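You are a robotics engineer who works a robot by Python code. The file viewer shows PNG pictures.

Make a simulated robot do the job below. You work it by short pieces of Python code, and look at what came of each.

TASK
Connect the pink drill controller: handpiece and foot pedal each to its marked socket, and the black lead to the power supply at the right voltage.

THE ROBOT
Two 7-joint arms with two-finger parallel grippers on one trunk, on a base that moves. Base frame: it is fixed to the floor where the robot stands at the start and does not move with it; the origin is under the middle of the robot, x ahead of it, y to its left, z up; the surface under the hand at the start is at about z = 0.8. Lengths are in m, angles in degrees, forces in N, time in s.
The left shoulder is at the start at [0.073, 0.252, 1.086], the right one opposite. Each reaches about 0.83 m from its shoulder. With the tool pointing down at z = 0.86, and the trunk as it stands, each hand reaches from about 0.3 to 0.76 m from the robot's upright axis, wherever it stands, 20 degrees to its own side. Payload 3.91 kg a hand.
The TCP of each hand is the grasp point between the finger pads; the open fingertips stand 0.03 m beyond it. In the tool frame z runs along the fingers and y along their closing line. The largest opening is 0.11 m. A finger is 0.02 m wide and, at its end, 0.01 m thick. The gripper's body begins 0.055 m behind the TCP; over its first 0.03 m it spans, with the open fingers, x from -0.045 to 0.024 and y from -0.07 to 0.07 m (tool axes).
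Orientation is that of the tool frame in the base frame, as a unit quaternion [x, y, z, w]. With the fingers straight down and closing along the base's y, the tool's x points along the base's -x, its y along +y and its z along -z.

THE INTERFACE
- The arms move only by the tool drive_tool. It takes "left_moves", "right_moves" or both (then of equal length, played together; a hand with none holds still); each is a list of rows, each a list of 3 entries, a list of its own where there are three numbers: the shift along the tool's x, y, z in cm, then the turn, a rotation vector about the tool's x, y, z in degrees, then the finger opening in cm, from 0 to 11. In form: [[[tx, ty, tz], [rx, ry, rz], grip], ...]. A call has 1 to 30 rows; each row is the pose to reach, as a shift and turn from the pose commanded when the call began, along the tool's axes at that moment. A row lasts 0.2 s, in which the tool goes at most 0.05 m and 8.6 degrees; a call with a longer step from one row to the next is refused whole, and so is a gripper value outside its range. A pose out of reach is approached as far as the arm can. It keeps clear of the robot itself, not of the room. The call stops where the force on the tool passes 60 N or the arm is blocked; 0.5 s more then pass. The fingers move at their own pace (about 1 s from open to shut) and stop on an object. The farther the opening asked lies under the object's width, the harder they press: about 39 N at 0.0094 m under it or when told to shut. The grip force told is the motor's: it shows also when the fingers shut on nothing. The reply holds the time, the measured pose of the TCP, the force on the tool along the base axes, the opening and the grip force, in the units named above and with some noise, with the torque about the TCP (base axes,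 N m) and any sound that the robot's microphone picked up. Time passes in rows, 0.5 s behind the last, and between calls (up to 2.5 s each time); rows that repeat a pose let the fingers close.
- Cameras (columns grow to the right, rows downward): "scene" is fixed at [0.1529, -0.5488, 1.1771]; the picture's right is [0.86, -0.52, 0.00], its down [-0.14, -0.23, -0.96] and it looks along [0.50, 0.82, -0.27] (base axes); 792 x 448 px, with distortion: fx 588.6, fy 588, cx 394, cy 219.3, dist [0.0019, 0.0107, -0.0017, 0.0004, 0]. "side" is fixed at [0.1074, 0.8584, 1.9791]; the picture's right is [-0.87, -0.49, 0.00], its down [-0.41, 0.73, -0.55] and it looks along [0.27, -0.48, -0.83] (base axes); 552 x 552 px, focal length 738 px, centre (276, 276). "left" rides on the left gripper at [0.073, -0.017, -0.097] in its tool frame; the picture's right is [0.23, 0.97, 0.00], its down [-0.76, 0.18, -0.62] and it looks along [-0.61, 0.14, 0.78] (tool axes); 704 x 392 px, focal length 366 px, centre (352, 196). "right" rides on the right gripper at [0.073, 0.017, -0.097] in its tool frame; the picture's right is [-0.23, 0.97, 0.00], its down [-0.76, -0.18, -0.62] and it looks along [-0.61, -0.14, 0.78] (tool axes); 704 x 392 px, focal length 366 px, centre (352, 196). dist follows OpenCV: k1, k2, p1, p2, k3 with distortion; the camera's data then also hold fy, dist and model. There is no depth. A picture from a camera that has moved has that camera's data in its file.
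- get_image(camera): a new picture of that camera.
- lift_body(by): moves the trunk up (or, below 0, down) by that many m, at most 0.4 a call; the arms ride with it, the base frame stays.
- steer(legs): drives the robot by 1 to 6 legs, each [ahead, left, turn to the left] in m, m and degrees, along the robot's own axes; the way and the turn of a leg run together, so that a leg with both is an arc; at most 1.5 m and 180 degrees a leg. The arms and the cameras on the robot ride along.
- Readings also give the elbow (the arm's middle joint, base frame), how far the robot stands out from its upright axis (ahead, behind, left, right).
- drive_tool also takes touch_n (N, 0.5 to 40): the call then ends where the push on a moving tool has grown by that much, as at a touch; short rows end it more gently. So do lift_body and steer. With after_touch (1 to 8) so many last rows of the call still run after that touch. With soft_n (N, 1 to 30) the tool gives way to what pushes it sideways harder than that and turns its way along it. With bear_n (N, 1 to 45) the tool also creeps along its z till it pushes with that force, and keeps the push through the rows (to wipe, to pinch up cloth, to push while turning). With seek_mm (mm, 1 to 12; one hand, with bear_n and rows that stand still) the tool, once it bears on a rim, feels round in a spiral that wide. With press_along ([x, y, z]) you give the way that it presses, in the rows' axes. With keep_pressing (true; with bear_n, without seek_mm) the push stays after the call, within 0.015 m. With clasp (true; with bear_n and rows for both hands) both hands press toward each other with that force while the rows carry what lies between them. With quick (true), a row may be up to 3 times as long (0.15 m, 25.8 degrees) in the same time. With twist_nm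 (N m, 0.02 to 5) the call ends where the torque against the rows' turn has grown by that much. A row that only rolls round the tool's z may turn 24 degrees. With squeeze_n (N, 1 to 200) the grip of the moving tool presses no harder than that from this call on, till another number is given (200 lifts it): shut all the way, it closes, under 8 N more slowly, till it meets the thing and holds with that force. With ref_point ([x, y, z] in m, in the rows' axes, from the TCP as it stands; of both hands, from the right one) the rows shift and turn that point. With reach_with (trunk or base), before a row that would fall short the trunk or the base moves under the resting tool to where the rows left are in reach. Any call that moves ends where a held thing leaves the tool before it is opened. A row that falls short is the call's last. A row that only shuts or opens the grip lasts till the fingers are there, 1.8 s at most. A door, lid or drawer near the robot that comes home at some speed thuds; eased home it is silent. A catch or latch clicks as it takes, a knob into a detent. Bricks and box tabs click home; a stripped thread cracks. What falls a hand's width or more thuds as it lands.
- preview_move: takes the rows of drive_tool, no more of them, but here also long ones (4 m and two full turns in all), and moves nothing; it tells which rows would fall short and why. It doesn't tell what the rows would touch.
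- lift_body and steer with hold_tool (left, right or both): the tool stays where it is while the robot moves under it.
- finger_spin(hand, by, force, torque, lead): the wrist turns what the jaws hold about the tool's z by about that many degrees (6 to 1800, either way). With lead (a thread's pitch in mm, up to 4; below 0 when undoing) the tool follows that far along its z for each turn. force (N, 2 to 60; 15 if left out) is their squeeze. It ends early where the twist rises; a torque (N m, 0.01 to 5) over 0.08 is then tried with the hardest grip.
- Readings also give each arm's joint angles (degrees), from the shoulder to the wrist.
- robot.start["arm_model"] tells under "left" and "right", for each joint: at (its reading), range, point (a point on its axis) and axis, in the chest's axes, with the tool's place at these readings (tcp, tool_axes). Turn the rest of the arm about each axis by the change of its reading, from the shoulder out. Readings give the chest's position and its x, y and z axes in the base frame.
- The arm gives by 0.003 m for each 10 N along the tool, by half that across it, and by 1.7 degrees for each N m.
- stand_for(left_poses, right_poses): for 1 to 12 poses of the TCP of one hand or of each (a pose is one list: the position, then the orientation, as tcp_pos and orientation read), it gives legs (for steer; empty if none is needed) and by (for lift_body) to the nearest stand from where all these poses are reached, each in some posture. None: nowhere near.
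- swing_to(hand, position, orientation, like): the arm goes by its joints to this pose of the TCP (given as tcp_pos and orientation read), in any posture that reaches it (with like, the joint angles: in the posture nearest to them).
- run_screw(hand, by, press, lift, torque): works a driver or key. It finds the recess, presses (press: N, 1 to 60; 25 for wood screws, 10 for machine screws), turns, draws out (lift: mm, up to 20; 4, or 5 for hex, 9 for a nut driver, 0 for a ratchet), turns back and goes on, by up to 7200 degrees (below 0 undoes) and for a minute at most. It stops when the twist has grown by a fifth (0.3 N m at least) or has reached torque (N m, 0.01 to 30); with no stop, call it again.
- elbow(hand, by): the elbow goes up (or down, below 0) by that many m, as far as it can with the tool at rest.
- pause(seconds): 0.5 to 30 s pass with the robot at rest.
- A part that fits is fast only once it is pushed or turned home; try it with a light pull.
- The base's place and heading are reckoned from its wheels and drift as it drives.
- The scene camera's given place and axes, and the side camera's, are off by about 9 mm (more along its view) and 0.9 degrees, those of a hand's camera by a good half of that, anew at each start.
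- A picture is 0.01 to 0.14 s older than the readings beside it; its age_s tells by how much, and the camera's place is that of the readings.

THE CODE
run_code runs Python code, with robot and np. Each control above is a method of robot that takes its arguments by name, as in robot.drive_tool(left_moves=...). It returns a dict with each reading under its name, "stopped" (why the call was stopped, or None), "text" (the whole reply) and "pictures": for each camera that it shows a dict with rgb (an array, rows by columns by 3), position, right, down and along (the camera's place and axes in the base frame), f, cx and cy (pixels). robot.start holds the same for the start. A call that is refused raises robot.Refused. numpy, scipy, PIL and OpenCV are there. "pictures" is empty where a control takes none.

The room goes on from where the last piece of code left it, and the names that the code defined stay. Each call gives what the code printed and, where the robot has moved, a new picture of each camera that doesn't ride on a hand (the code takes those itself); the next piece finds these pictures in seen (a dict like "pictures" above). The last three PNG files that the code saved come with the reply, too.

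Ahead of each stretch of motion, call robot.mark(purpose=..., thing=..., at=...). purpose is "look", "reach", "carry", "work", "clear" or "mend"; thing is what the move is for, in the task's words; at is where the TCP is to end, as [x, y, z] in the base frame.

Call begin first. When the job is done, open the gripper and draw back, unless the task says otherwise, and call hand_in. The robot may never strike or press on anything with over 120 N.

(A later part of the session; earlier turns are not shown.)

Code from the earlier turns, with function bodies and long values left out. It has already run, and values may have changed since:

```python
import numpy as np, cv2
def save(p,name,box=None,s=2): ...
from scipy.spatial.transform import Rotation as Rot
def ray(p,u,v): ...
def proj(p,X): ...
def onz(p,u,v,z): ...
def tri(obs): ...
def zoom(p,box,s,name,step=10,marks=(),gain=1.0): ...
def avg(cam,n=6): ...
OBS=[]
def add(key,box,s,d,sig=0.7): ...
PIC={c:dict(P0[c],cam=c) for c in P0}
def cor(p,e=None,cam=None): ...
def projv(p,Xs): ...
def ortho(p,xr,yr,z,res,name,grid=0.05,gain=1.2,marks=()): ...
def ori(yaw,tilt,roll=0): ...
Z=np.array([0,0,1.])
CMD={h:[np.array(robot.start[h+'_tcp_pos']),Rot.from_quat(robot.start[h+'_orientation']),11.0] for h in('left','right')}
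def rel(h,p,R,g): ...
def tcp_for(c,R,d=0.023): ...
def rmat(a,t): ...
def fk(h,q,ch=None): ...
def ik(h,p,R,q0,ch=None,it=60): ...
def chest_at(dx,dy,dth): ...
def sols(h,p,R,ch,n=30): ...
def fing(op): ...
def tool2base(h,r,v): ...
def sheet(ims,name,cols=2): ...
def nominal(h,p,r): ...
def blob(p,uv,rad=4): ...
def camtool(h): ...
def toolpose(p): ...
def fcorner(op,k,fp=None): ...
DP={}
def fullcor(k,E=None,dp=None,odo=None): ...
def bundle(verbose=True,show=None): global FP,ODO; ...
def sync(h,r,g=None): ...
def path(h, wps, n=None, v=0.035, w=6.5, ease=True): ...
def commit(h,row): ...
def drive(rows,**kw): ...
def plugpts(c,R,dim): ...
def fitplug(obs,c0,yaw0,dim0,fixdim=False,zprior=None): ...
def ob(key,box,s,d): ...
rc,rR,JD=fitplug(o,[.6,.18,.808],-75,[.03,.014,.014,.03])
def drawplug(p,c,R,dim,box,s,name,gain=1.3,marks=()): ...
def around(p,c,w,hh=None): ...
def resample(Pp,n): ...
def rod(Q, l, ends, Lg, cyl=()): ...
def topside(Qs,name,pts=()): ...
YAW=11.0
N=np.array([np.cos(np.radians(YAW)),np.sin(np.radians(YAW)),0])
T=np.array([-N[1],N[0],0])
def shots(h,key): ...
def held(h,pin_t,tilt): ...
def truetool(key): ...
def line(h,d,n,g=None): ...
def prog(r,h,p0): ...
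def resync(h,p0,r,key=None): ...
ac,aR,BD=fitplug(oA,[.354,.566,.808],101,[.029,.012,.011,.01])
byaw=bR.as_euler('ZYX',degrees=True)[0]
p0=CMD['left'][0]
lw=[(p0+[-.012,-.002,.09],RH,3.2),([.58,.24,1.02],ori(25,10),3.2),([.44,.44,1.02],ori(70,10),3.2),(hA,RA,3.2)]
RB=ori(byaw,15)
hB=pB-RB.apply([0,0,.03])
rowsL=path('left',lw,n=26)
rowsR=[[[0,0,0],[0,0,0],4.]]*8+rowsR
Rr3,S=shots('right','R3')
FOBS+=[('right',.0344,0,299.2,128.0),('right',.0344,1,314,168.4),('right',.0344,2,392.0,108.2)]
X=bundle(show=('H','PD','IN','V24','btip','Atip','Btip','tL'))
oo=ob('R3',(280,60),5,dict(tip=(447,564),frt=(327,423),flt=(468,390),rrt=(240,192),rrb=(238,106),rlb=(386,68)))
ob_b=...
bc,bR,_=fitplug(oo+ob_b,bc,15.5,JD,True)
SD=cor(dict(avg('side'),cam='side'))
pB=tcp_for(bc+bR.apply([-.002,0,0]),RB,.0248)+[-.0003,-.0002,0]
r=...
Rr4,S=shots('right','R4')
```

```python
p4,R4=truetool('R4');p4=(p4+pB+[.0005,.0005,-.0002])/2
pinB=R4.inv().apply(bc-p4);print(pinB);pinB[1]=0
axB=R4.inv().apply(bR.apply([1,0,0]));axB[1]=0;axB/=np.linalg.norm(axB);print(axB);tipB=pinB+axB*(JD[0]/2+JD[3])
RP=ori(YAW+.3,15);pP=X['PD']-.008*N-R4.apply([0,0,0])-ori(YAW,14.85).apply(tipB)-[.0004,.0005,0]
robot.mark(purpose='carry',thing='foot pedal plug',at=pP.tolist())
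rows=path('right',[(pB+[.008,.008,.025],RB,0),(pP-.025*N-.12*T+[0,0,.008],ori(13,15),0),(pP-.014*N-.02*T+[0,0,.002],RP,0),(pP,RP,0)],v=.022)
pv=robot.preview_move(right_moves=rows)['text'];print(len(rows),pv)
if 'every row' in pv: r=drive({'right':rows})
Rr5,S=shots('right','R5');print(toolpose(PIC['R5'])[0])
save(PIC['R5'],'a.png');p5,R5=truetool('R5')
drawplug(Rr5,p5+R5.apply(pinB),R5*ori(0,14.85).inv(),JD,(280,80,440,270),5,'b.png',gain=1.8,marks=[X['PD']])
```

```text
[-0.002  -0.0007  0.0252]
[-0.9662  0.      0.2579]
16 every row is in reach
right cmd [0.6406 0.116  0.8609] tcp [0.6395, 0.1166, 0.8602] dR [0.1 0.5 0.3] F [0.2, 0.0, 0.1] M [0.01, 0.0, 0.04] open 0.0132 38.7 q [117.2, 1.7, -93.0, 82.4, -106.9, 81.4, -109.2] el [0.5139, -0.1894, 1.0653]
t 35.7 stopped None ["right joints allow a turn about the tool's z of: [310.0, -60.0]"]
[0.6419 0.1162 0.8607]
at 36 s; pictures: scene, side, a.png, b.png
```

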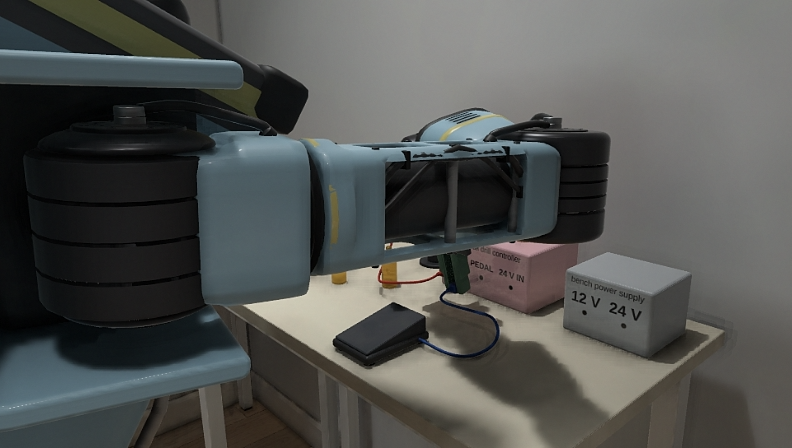

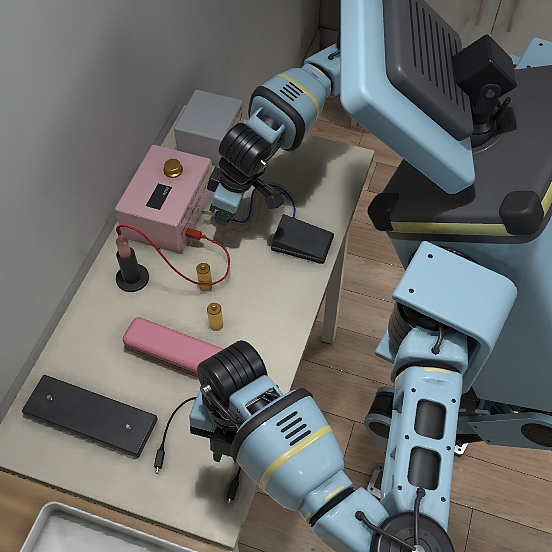

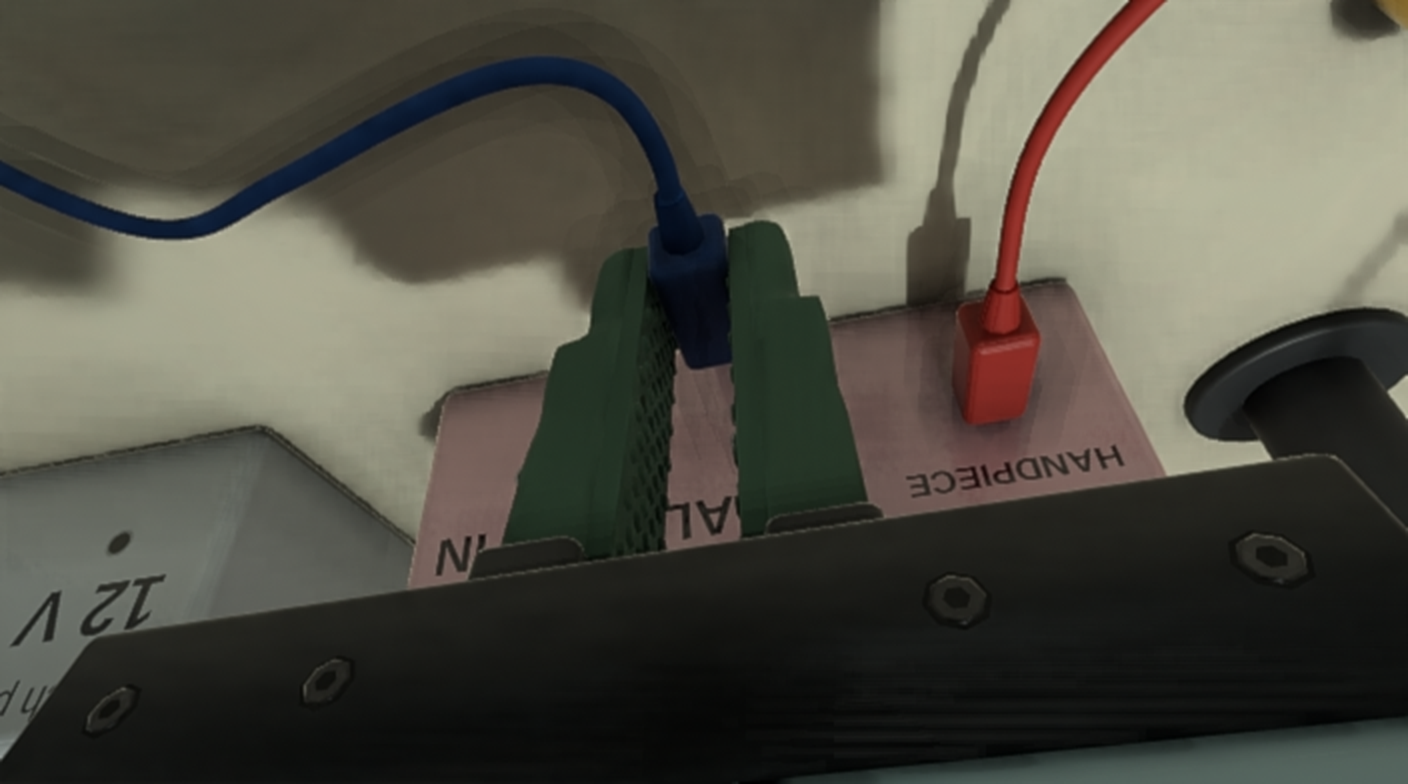

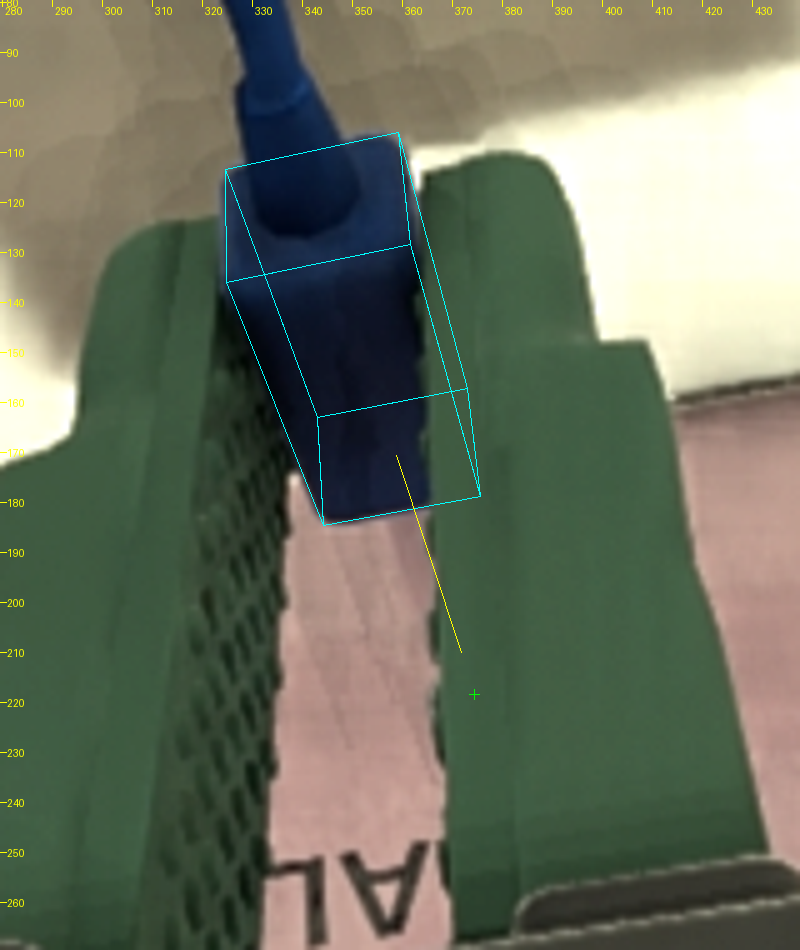

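```python
q=proj(Rr5,X['V12']);u,v=blob(PIC['R5'],q,9);print(u,v,q);OBS.append(('V12','R5',u,v,.35))
X=bundle(verbose=False);Rr5=fullcor('R5');print(DP['R5'][:3]*1000)
p5,R5=truetool('R5');tip=p5+R5.apply(tipB);e=X['PD']-tip;print('socket - tip (n,t,z) mm',1000*np.array([e@N,e@T,e[2]]),'axis',R5.apply(axB),N)
drawplug(Rr5,X['H']-.015*N,Rot.from_euler('z',YAW,degrees=True),JD,(450,120,560,230),8,'a.png',gain=1.2)
drawplug(S,p5+R5.apply(pinB),R5*ori(0,14.85).inv(),JD,(430,250,520,320),12,'c.png',gain=1.8,marks=[X['PD']])
```

```text
59.69817997977755 271.5870576339737 [ 60.8302 270.917 ]
[ 0.0324  0.1329 -0.1603]
socket - tip (n,t,z) mm [ 7.0968 -0.1772  0.5252] axis [ 0.98    0.1988 -0.0056] [0.9816 0.1908 0.    ]
at 36 s; pictures: a.png, c.png
```

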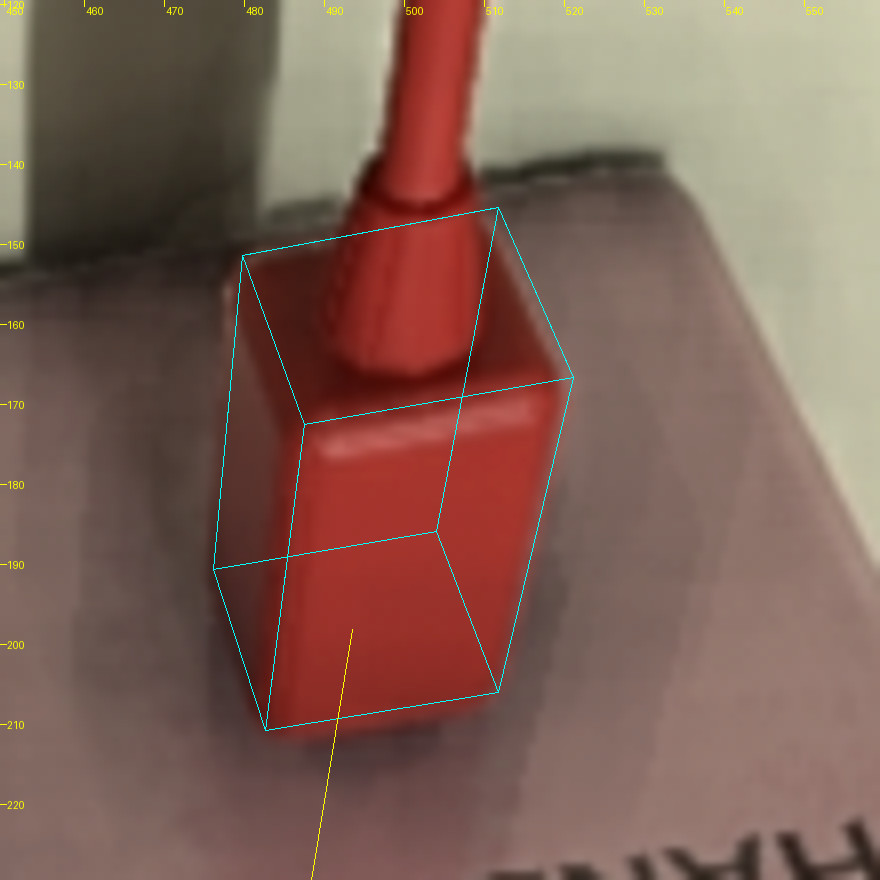

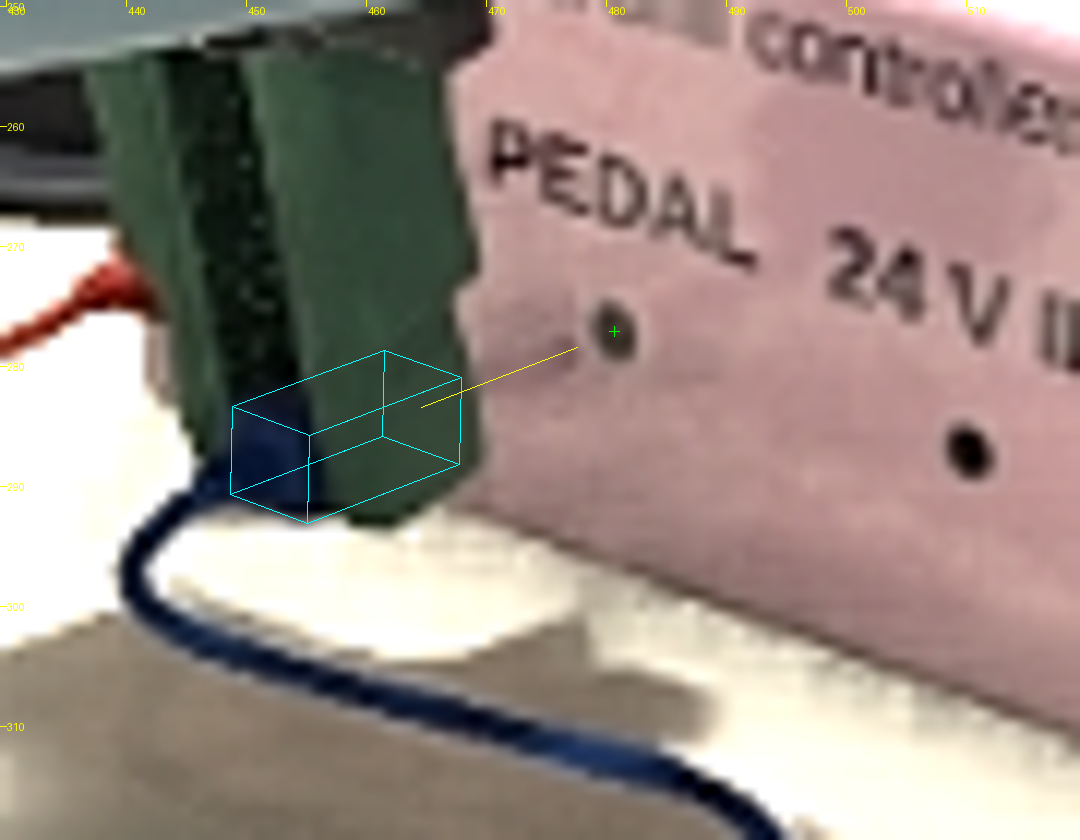

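```python
robot.mark(purpose='work',thing='foot pedal plug',at=(pP+.0375*N).tolist())
off=.0004*Z-.0002*T
rows=[rel('right',pP+off+N*s,RP,0) for s in np.linspace(.003,.021,6)]
r=drive({'right':rows},touch_n=5);prog(r,'right',pP)
if r['stopped'] is None:
    rows=[rel('right',pP+off+N*s,RP,0) for s in(.025,.029,.033,.036,.039,.041,.043,.0435,.0435)]
    r=drive({'right':rows},touch_n=20);prog(r,'right',pP)
Rr6,S=shots('right','R6');print((toolpose(PIC['R6'])[0]-toolpose(PIC['R5'])[0])@N)
save(PIC['R6'],'a.png');zoom(S,(350,220,560,370),6,'c.png',marks=[proj(S,X[n])-.5 for n in('H','PD','IN')],gain=1.5)
```

```text
right cmd [0.6612 0.1198 0.8613] tcp [0.6587, 0.1207, 0.8603] dR [0.  0.7 0.3] F [-4.0, -1.1, 0.3] M [-0.02, 0.06, 0.0] open 0.0132 39.1 q [117.1, 0.1, -92.7, 76.6, -106.1, 80.6, -113.3] el [0.5159, -0.1809, 1.0671]
t 37.3 stopped None ["right joints allow a turn about the tool's z of: [310.0, -60.0]"]
moved n,t,z mm [18.7  1.1 -0.6] F n,t,z [-4.1 -0.3  0.3]
right cmd [0.6833 0.1241 0.8613] tcp [0.6771, 0.1242, 0.8623] dR [-0.2  0.9  0.2] F [-12.9, -5.1, -0.1] M [-0.08, 0.23, -0.09] open 0.0132 39.3 q [117.0, -2.2, -92.4, 70.2, -105.2, 80.0, -117.3] el [0.5135, -0.1682, 1.0661]
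t 39.3 stopped None ["right joints allow a turn about the tool's z of: [310.0, -50.0]", 'heard: snap']
moved n,t,z mm [37.4  1.1  1.4] F n,t,z [-13.6  -2.5  -0.1]
0.03763614935460167
at 39 s; pictures: scene, side, a.png, c.png
```

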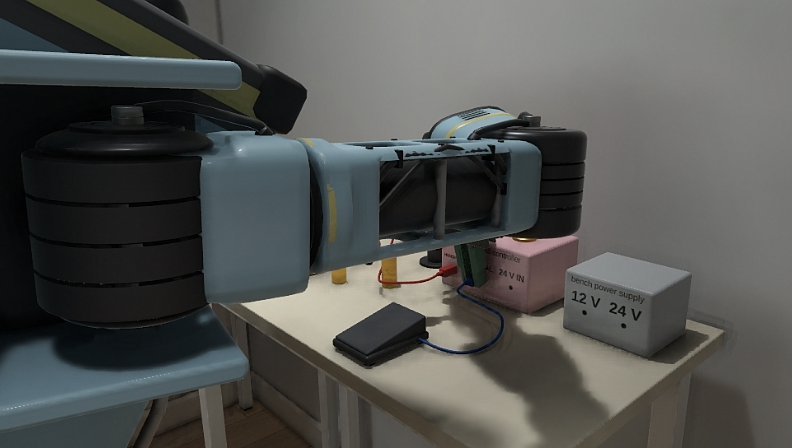

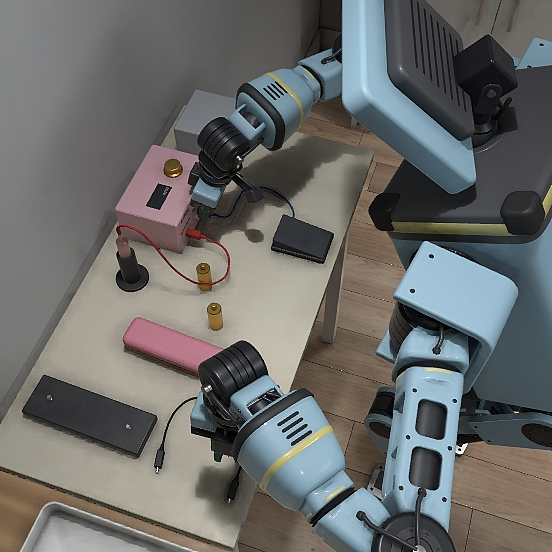

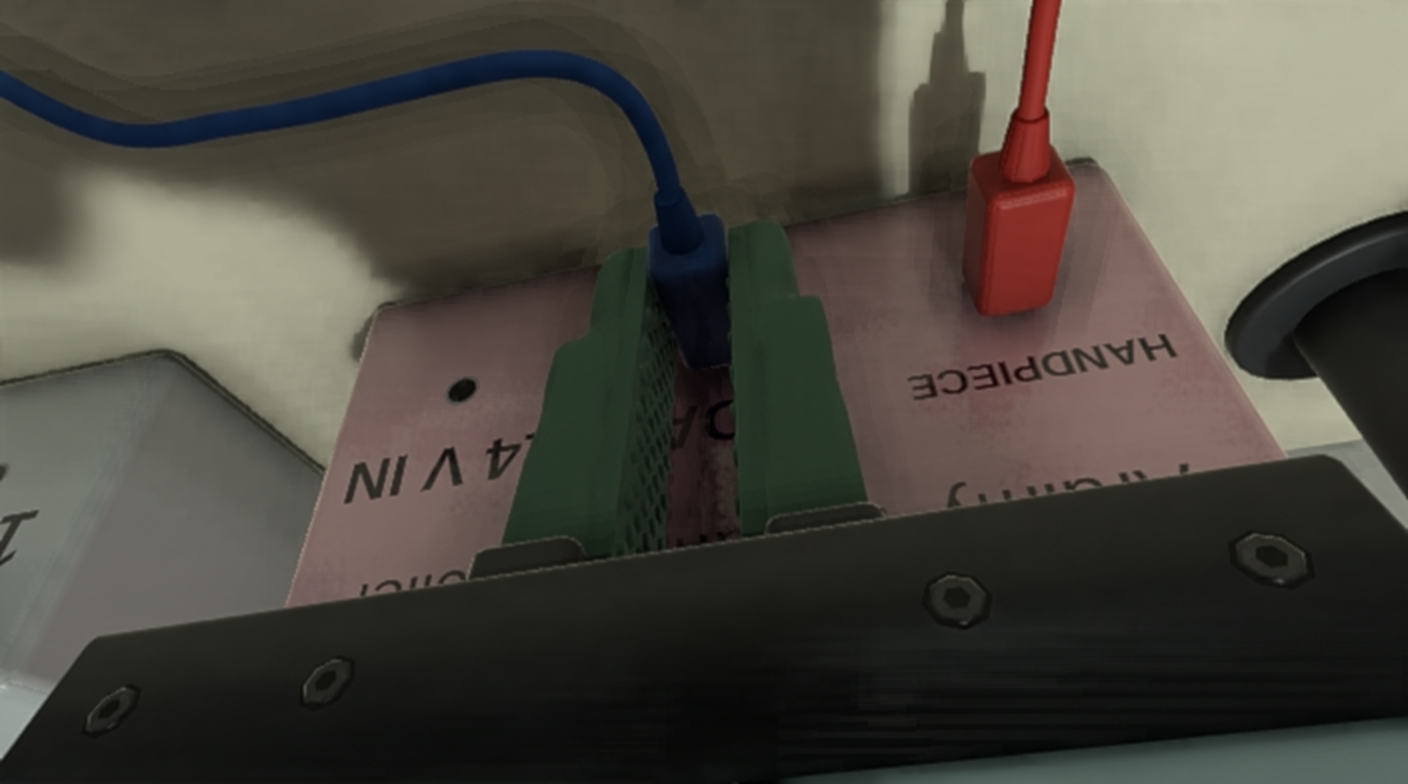

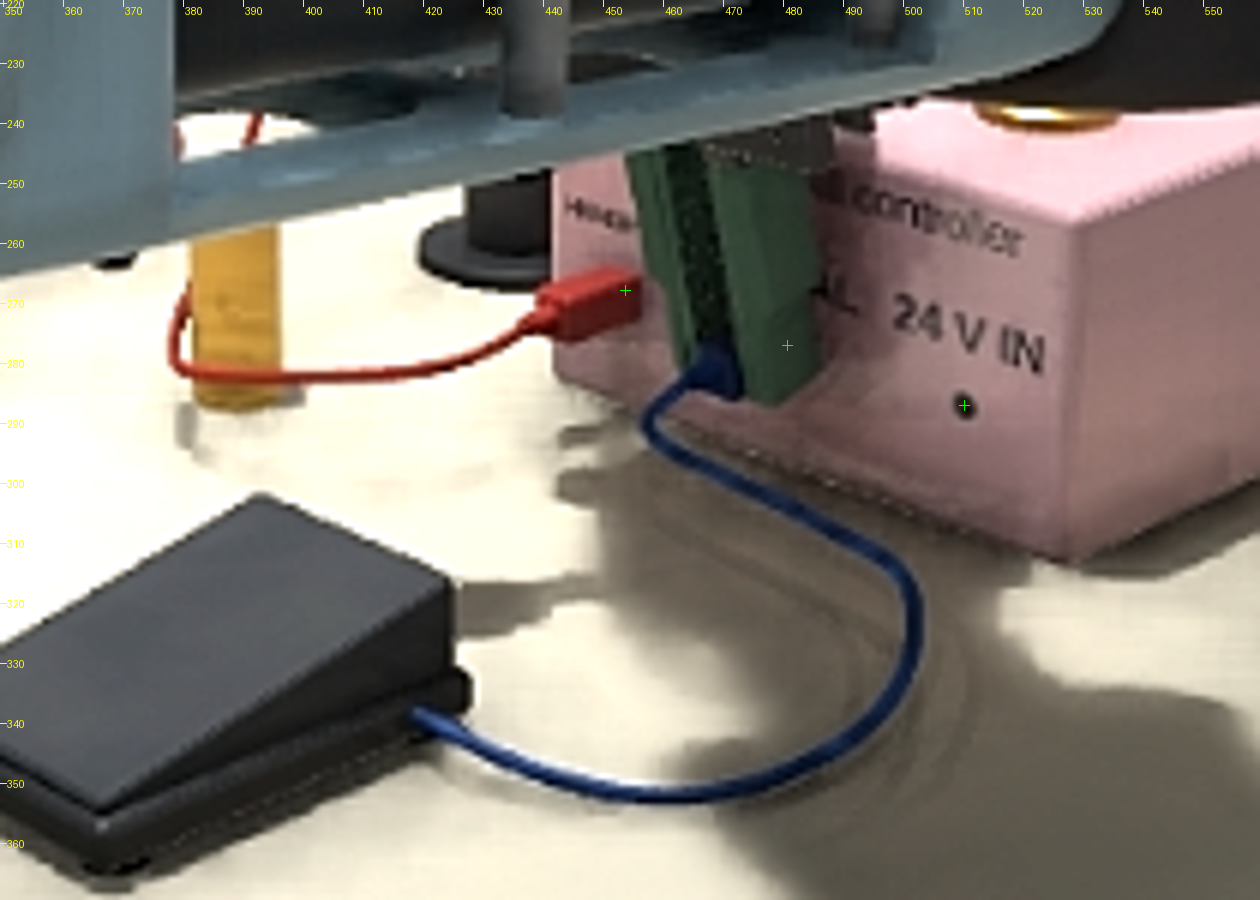

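```python
q=proj(Rr6,X['IN']);b0=blob(PIC['R6'],q,12);print(b0,q);OBS.append(('IN','R6',*b0,.35))
r=drive({'right':line('right',-.0076*N,3)+line('right',-.0076*N,1)*2});prog(r,'right',pP)
Rr7,S=shots('right','R7');print(blob(PIC['R7'],q,12))
L10=fullcor('L10')
drawplug(L10,ac,aR,BD,(320,20,400,125),10,'a.png',gain=2.5)
zoom(L10,(320,20,400,125),10,'b.png',gain=3)
```

```text
(np.float64(231.20101647388714), np.float64(195.22573295795033)) [231.6011 194.656 ]
right cmd [0.6758 0.1227 0.8613] tcp [0.6776, 0.1243, 0.8614] dR [ 0.1 -0.   0.2] F [2.2, 1.1, 0.4] M [0.0, -0.06, 0.02] open 0.0132 38.9 q [117.0, -1.5, -92.6, 71.9, -106.1, 79.5, -116.2] el [0.5162, -0.1738, 1.0635]
t 40.4 stopped None ["right joints allow a turn about the tool's z of: [310.0, -50.0]"]
moved n,t,z mm [37.9  1.1  0.5] F n,t,z [2.4 0.7 0.4]
(np.float64(231.07117903930134), np.float64(195.79942685589523))
at 40 s; pictures: scene, side, a.png, b.png
```

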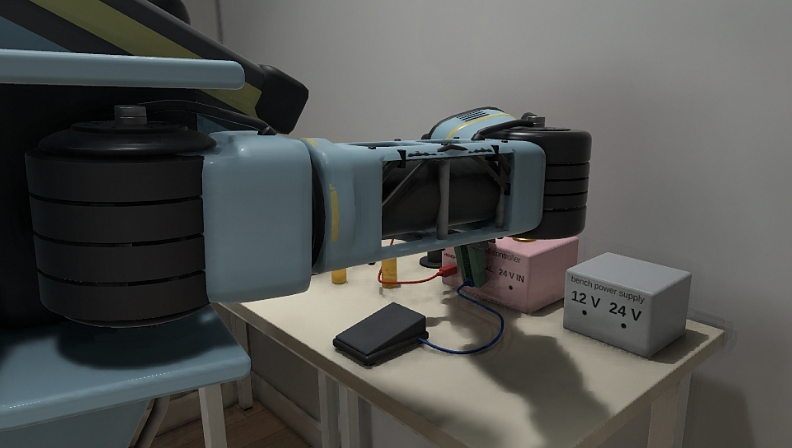

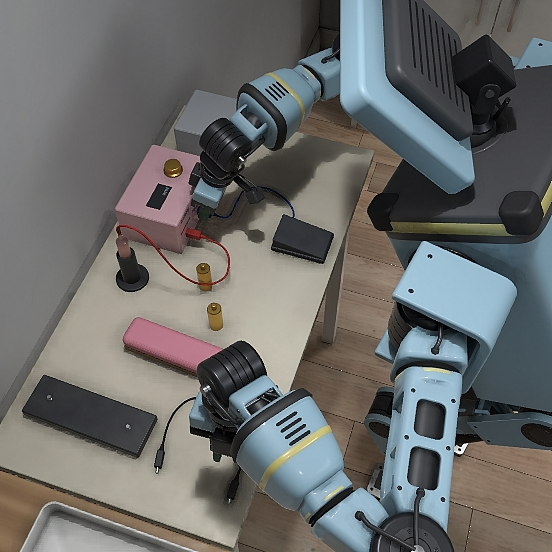

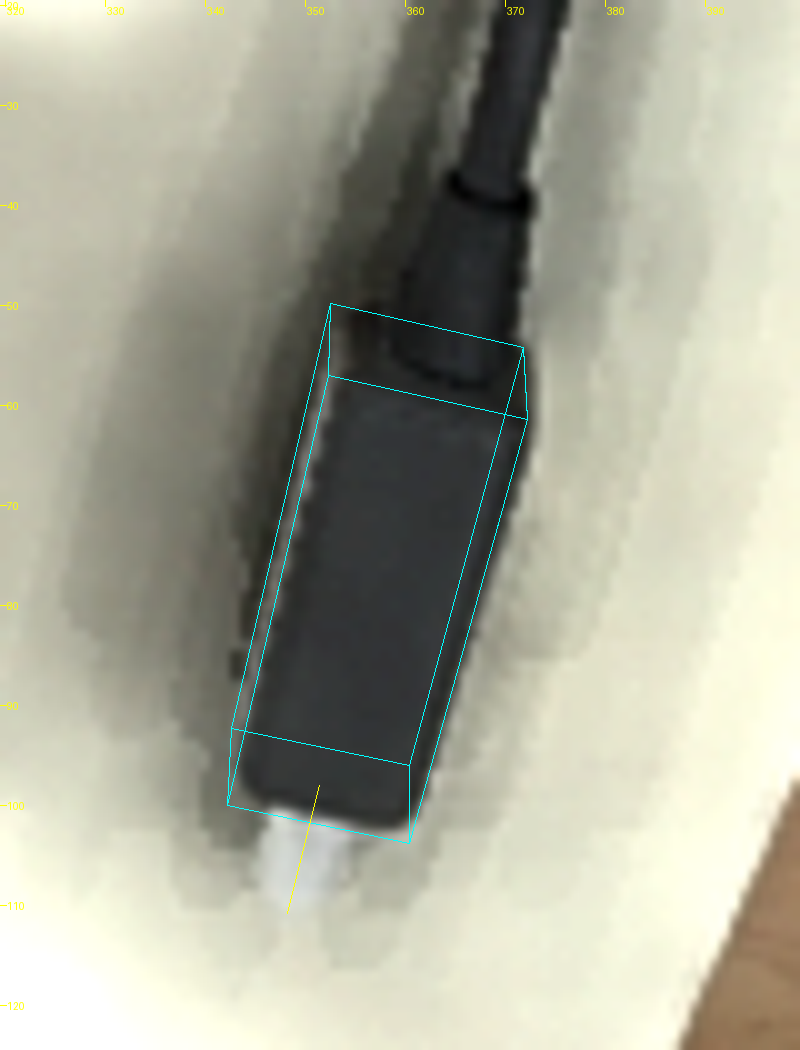

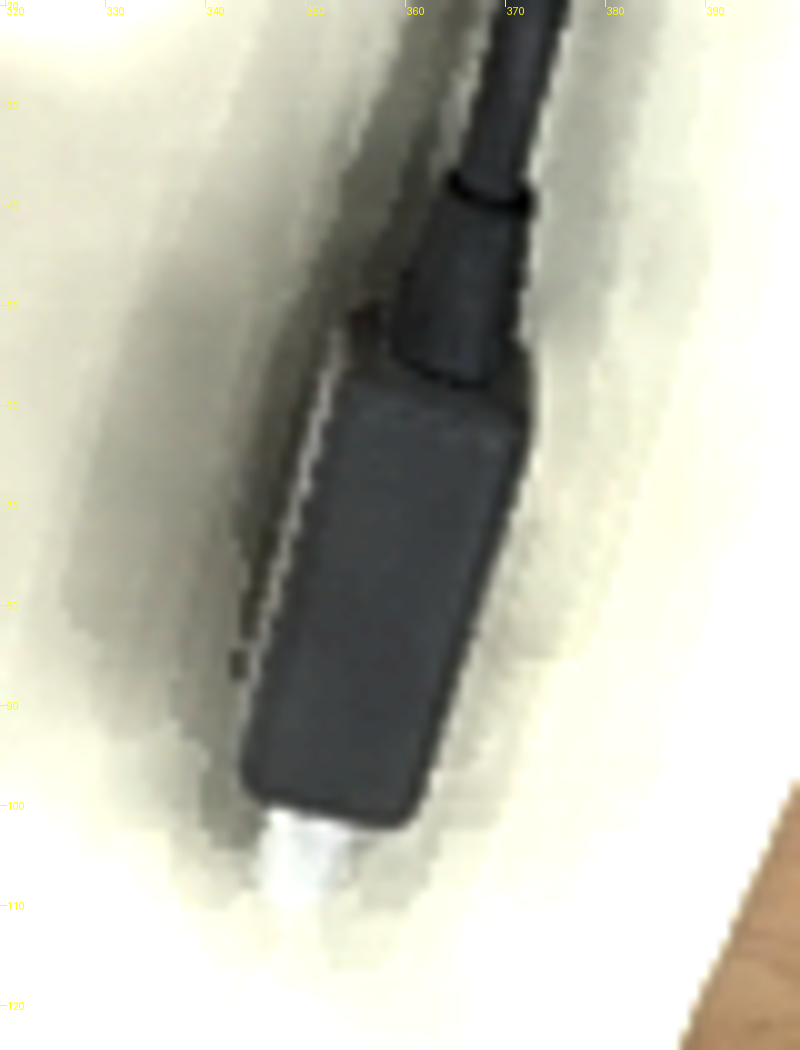

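```python
X=bundle(verbose=False)
BD=np.array([.0286,.0106,.0096,.0102])
oA=ob('left',(300,50),6,dict(tip=(1073,272),rlt=(864,253),flt=(1029,253),frt=(1024,318),rrt=(864,318),rlb=(864,236),flb=(1020,236)))+ob('side',(100,370),6,dict(tip=(772,804),rlt=(835,668),rrt=(795,657),frt=(763,755),flt=(803,768)))
oA+=ob('L10',(320,20),10,dict(rrt=(345,378),rlt=(533,420),flt=(412,835),frt=(238,797)))
ac,aR,BD=fitplug(oA,ac,104,BD,zprior=.8063)
ayaw=aR.as_euler('ZYX',degrees=True)[0]
RA=ori(ayaw,10);pA=tcp_for(ac+aR.apply([-.002,0,0]),RA,.0253);pA[2]=.8313;pA+=[-.0006,-.0003,0];print(pA)
p0=CMD['right'][0]
robot.mark(purpose='clear',thing='foot pedal plug',at=[.66,-.24,1.15])
r=drive({'right':[[[0,0,0],[0,0,0],3.0]]})
rowsR=path('right',[(p0+[-.018,-.003,.075],RP,3.0),([.64,.02,1.03],ori(8,14),3.0),([.66,-.24,1.15],ori(0,10),3.0)],n=19)
rowsL=[[[0,0,0],[0,0,0],3.2]]*11+path('left',[(pA-RA.apply([0,0,.008]),RA,3.2)],n=8)
pv=robot.preview_move(left_moves=rowsL,right_moves=rowsR)['text'];print(pv)
robot.mark(purpose='reach',thing='black lead',at=pA.tolist())
if 'every row' in pv: r=drive({'left':rowsL,'right':rowsR})
L,S=shots('left','L11');print(toolpose(PIC['L11'])[0])
drawplug(L,ac,aR,BD,(290,80,430,250),6,'a.png',gain=2)
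zoom(S,(350,220,700,400),4,'c.png',marks=[proj(S,X[n])-.5 for n in('H','PD','IN')],gain=1.3)
```

```text
c [0.3533 0.5668 0.8063] ypr [103.9  -1.1  -1.5] dim [0.0286 0.0114 0.0101 0.0098] cost 4.5
[0.3543 0.5603 0.8313]
right cmd [0.6758 0.1227 0.8613] tcp [0.6763, 0.1224, 0.8622] dR [-0.1 -0.1 -0.2] F [-0.3, 0.6, 0.2] M [-0.04, -0.03, 0.0] open 0.0301 0.0 q [117.1, -1.4, -92.6, 72.2, -106.2, 79.8, -115.5] el [0.5119, -0.1731, 1.0639]
t 41.0 stopped None ["right joints allow a turn about the tool's z of: [310.0, -50.0]"]
every row is in reach
left cmd [0.3546 0.559  0.8392] tcp [0.3545, 0.5586, 0.8391] dR [-0.1 -0.   0. ] F [-0.1, 0.6, -0.1] M [0.02, 0.0, 0.0] open 0.0323 0.0 q [115.3, 114.4, -98.5, 134.9, 73.8, -84.5, 126.1] el [0.0702, 0.6023, 1.0893]
right cmd [ 0.66 -0.24  1.15] tcp [0.6602, -0.2385, 1.1491] dR [-0.2  0.2 -0. ] F [0.8, -0.4, 0.1] M [-0.01, 0.05, 0.01] open 0.0301 0.1 q [146.5, 43.4, -83.8, 84.9, -79.8, 108.0, -136.3] el [0.4207, -0.4168, 1.1978]
t 45.3 stopped None ["left joints allow a turn about the tool's z of: [300.0, -50.0]", "right joints allow a turn about the tool's z of: [310.0, -30.0]"]
[0.3544 0.5602 0.8387]
at 45 s; pictures: scene, side, a.png, c.png
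```

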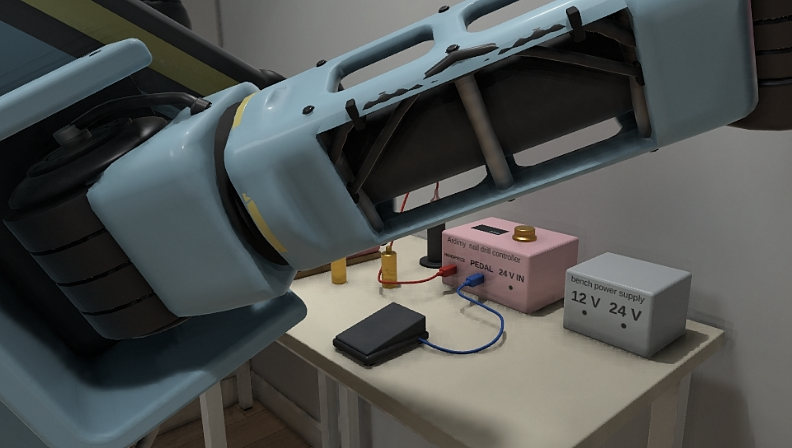

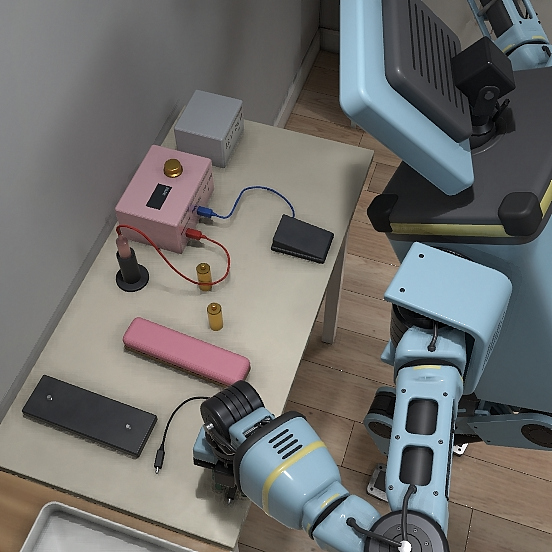

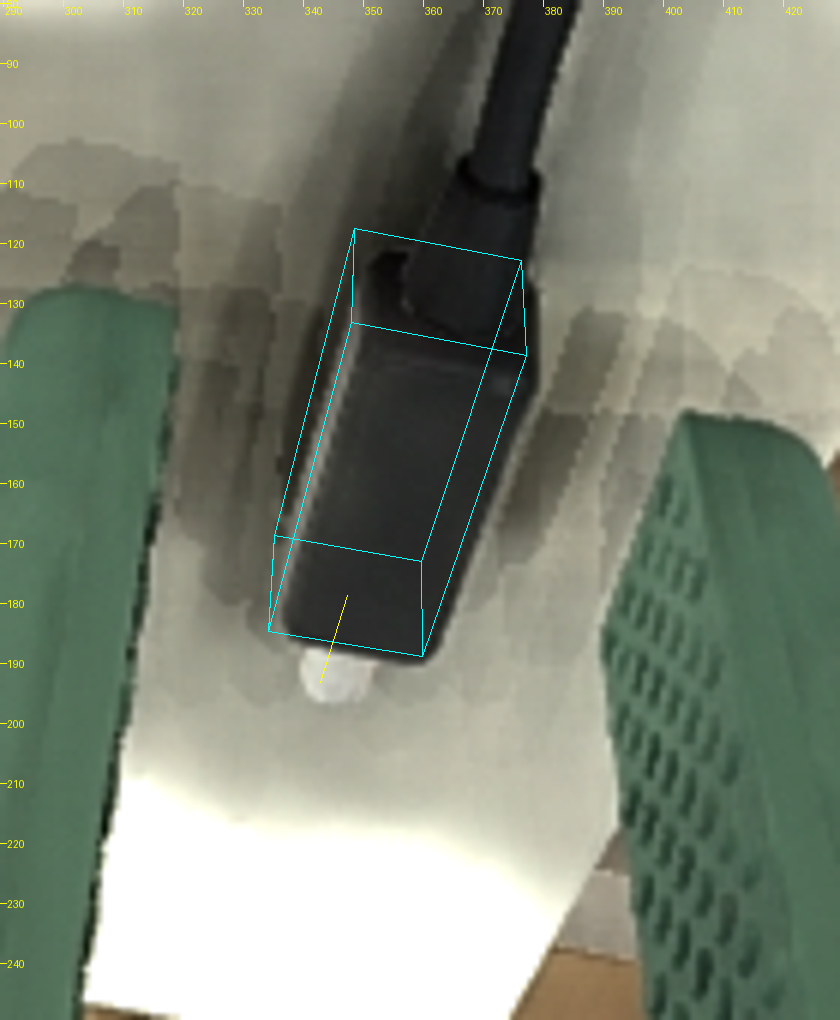

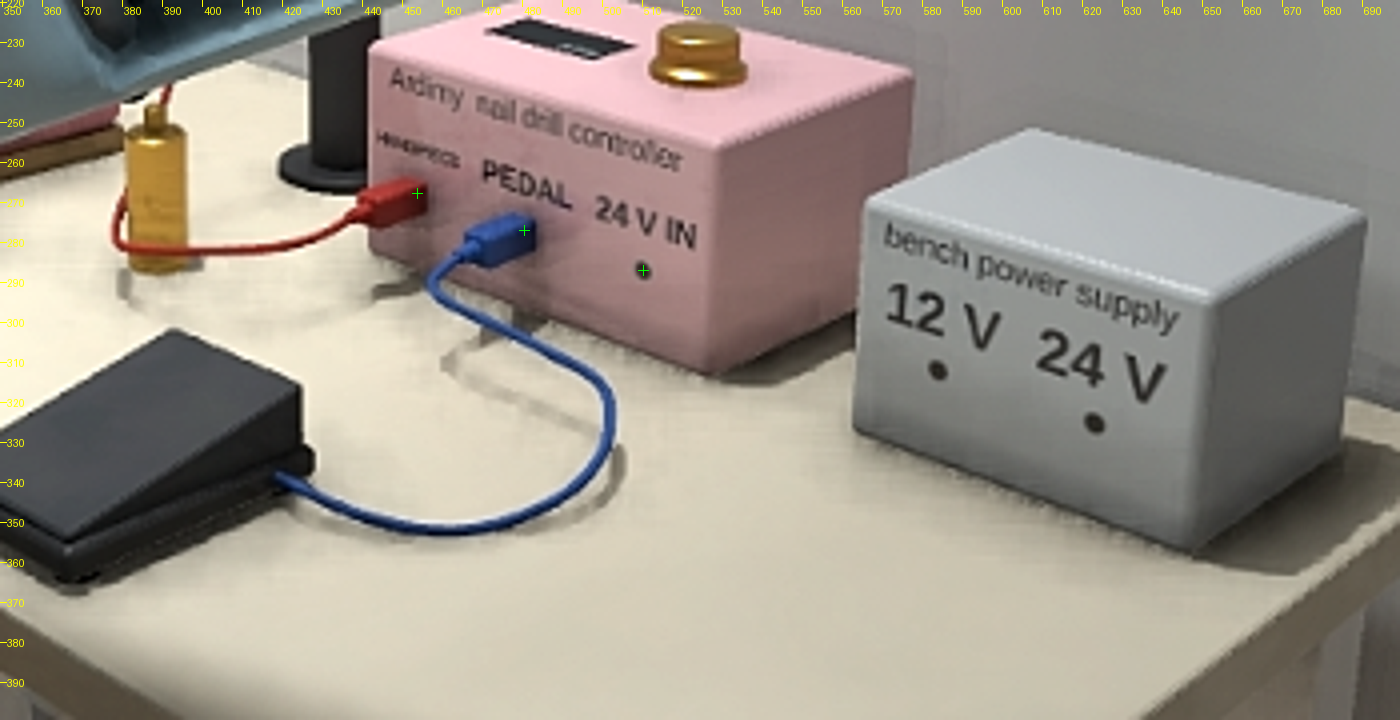

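```python
r=drive({'left':path('left',[(pA,RA,3.2)],n=3)},touch_n=4)
if r['stopped'] is None: r=drive({'left':[[[0,0,0],[0,0,0],0.]]})
L,S=shots('left','L12');print(toolpose(PIC['L12'])[0])
drawplug(L,ac,aR,BD,(290,90,430,260),6,'a.png',gain=2)
zoom(L,(310,100,410,230),8,'b.png',gain=2.6)
pts=[(826,630),(850,570),(875,490),(884,400),(870,310),(830,250),(740,200),(660,170),(590,165),(510,195),(440,270),(400,350),(378,445)]
Qb=np.array([onz(fullcor('side'),100+x/6,370+y/6,.803) for x,y in pts]);Qb,Lb=resample(Qb,30);print(Lb,Qb[0],Qb[-1])
```

```text
left cmd [0.3543 0.5603 0.8313] tcp [0.3543, 0.5594, 0.83] dR [-0.1  0.  -0.1] F [-0.1, -0.1, -0.3] M [-0.01, -0.01, 0.02] open 0.0323 0.1 q [114.6, 114.2, -99.6, 134.5, 72.7, -83.1, 126.3] el [0.0727, 0.6096, 1.0921]
t 46.3 stopped None ["left joints allow a turn about the tool's z of: [300.0, -50.0]"]
left cmd [0.3543 0.5603 0.8313] tcp [0.3542, 0.5594, 0.83] dR [-0.1  0.  -0.1] F [-0.5, 0.4, -0.8] M [0.02, 0.0, 0.01] open 0.0113 39.2 q [114.6, 114.2, -99.6, 134.5, 72.7, -83.1, 126.3] el [0.0727, 0.6096, 1.0921]
t 46.8 stopped None ["left joints allow a turn about the tool's z of: [300.0, -50.0]"]
[0.355  0.5605 0.8312]
0.30303045328079625 [0.3604 0.5418 0.803 ] [0.4966 0.5581 0.803 ]
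at 47 s; pictures: scene, side, a.png, b.png
```

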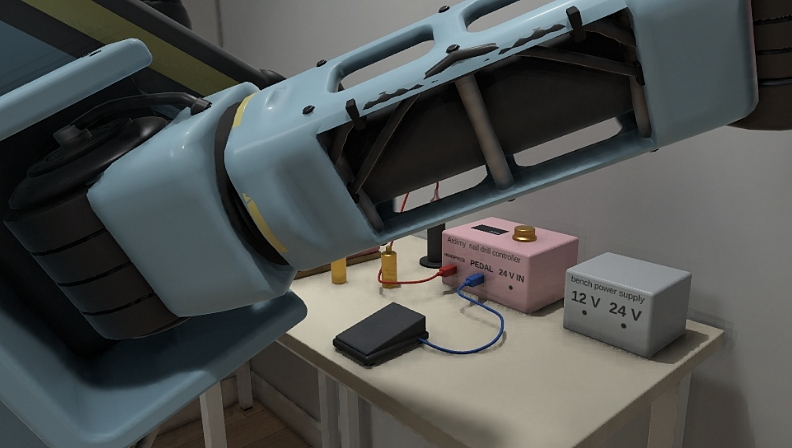

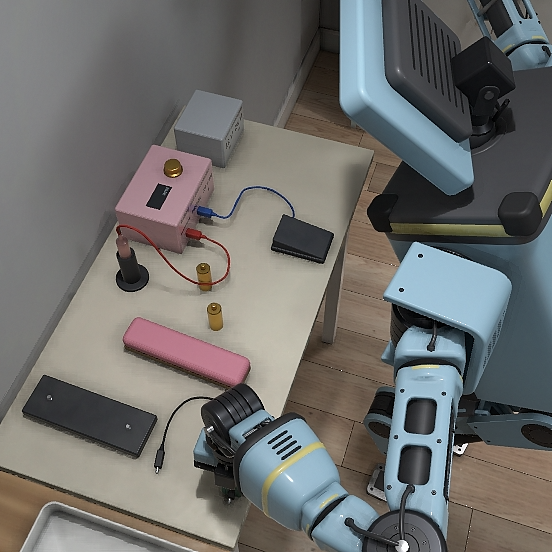

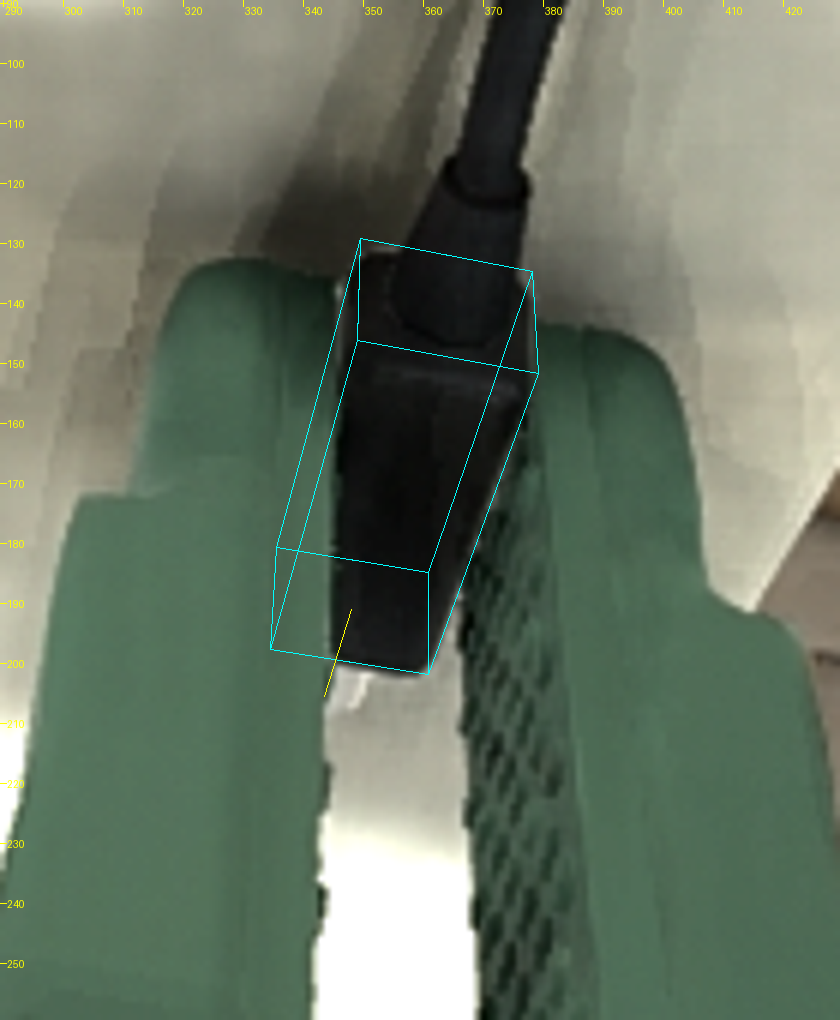

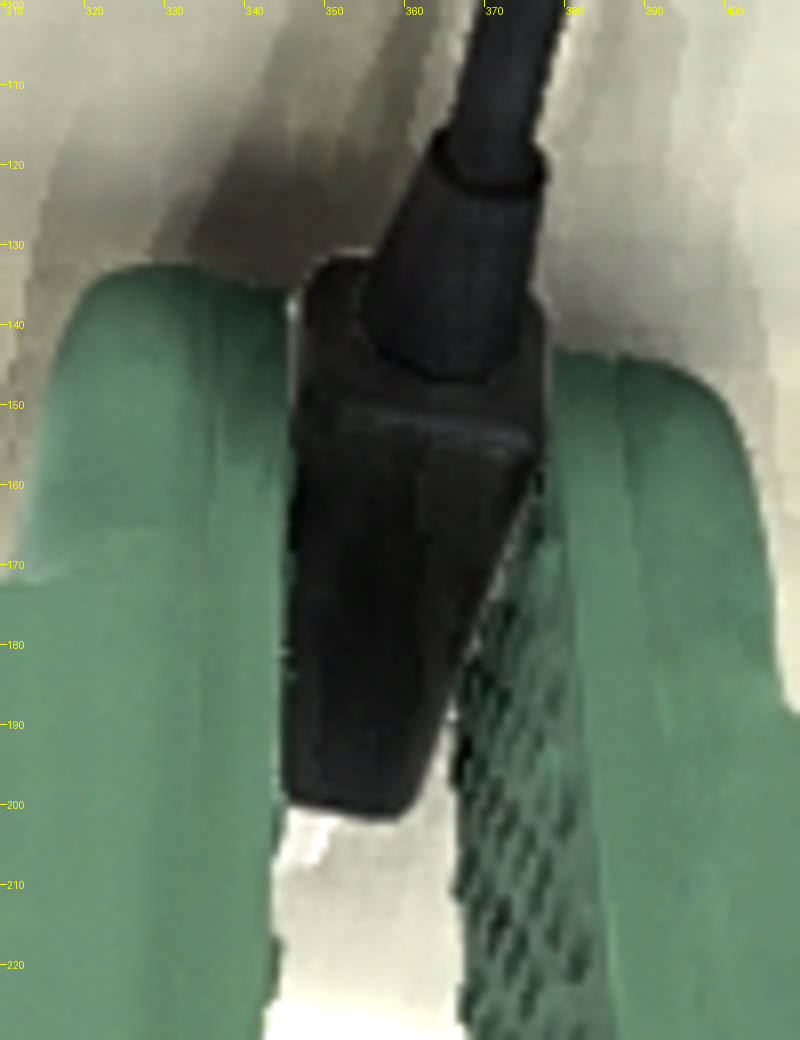

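```python
SD=cor(dict(avg('side'),cam='side'))
ortho(SD,(.42,.80),(-.25,.35),.803,.0005,'a.png',marks=[X[n] for n in('H','PD','IN','V12','V24','tR')])
ortho(S,(.42,.80),(-.25,.35),.803,.0005,'b.png',marks=[X[n] for n in('H','PD','IN','V12','V24','tR')])
for end,yw in(([.64,.0,1.22],90),([.65,-.01,1.22],70),([.68,-.03,1.22],60)):
    wps=[(pA+[.01,.005,.04],RA,0),([.42,.60,1.05],ori(102,10),0),([.46,.56,1.21],ori(100,10),0),([.50,.33,1.23],ori(95,10),0),(end,ori(yw,10),0)]
    rows=path('left',wps,v=.045);print(len(rows),robot.preview_move(left_moves=rows)['text'])
```

```text
29 left hand would fall short: row 20, 21, 22, 23, 24, 25, 26, 27, 28, 29 (row 20: joint 2, 6 at its end (1 is at the shoulder); short by 0.004 m and 0.0 degrees; the last pose is in reach with the trunk moved by 0.15 m; with reach_with the robot looks for a place from which the rows are in reach)
29 left hand would fall short: row 20, 21, 22, 23, 24, 25, 26, 27, 28, 29 (row 20: joint 2, 6 at its end (1 is at the shoulder); short by 0.012 m and 1.0 degrees; no clear posture reaches the last pose from here; it does with the base 0.071 m ahead and -0.071 to the left; it does with the tool turned by [-10.0, -28.0, -5.0] degrees about the base axes; with reach_with the robot looks for a place from which the rows are in reach)
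30 left hand would fall short: row 20, 21, 22, 23, 24, 25, 26, 27, 28, 29, 30 (row 20: joint 2, 6 at its end (1 is at the shoulder); short by 0.005 m and 0.0 degrees; no clear posture reaches the last pose from here; it does with the base 0.071 m ahead and -0.071 to the left; it does with the tool turned by [-15.0, -26.0, -5.0] degrees about the base axes; with reach_with the robot looks for a place from which the rows are in reach)
at 47 s; pictures: scene, side, a.png, b.png
```

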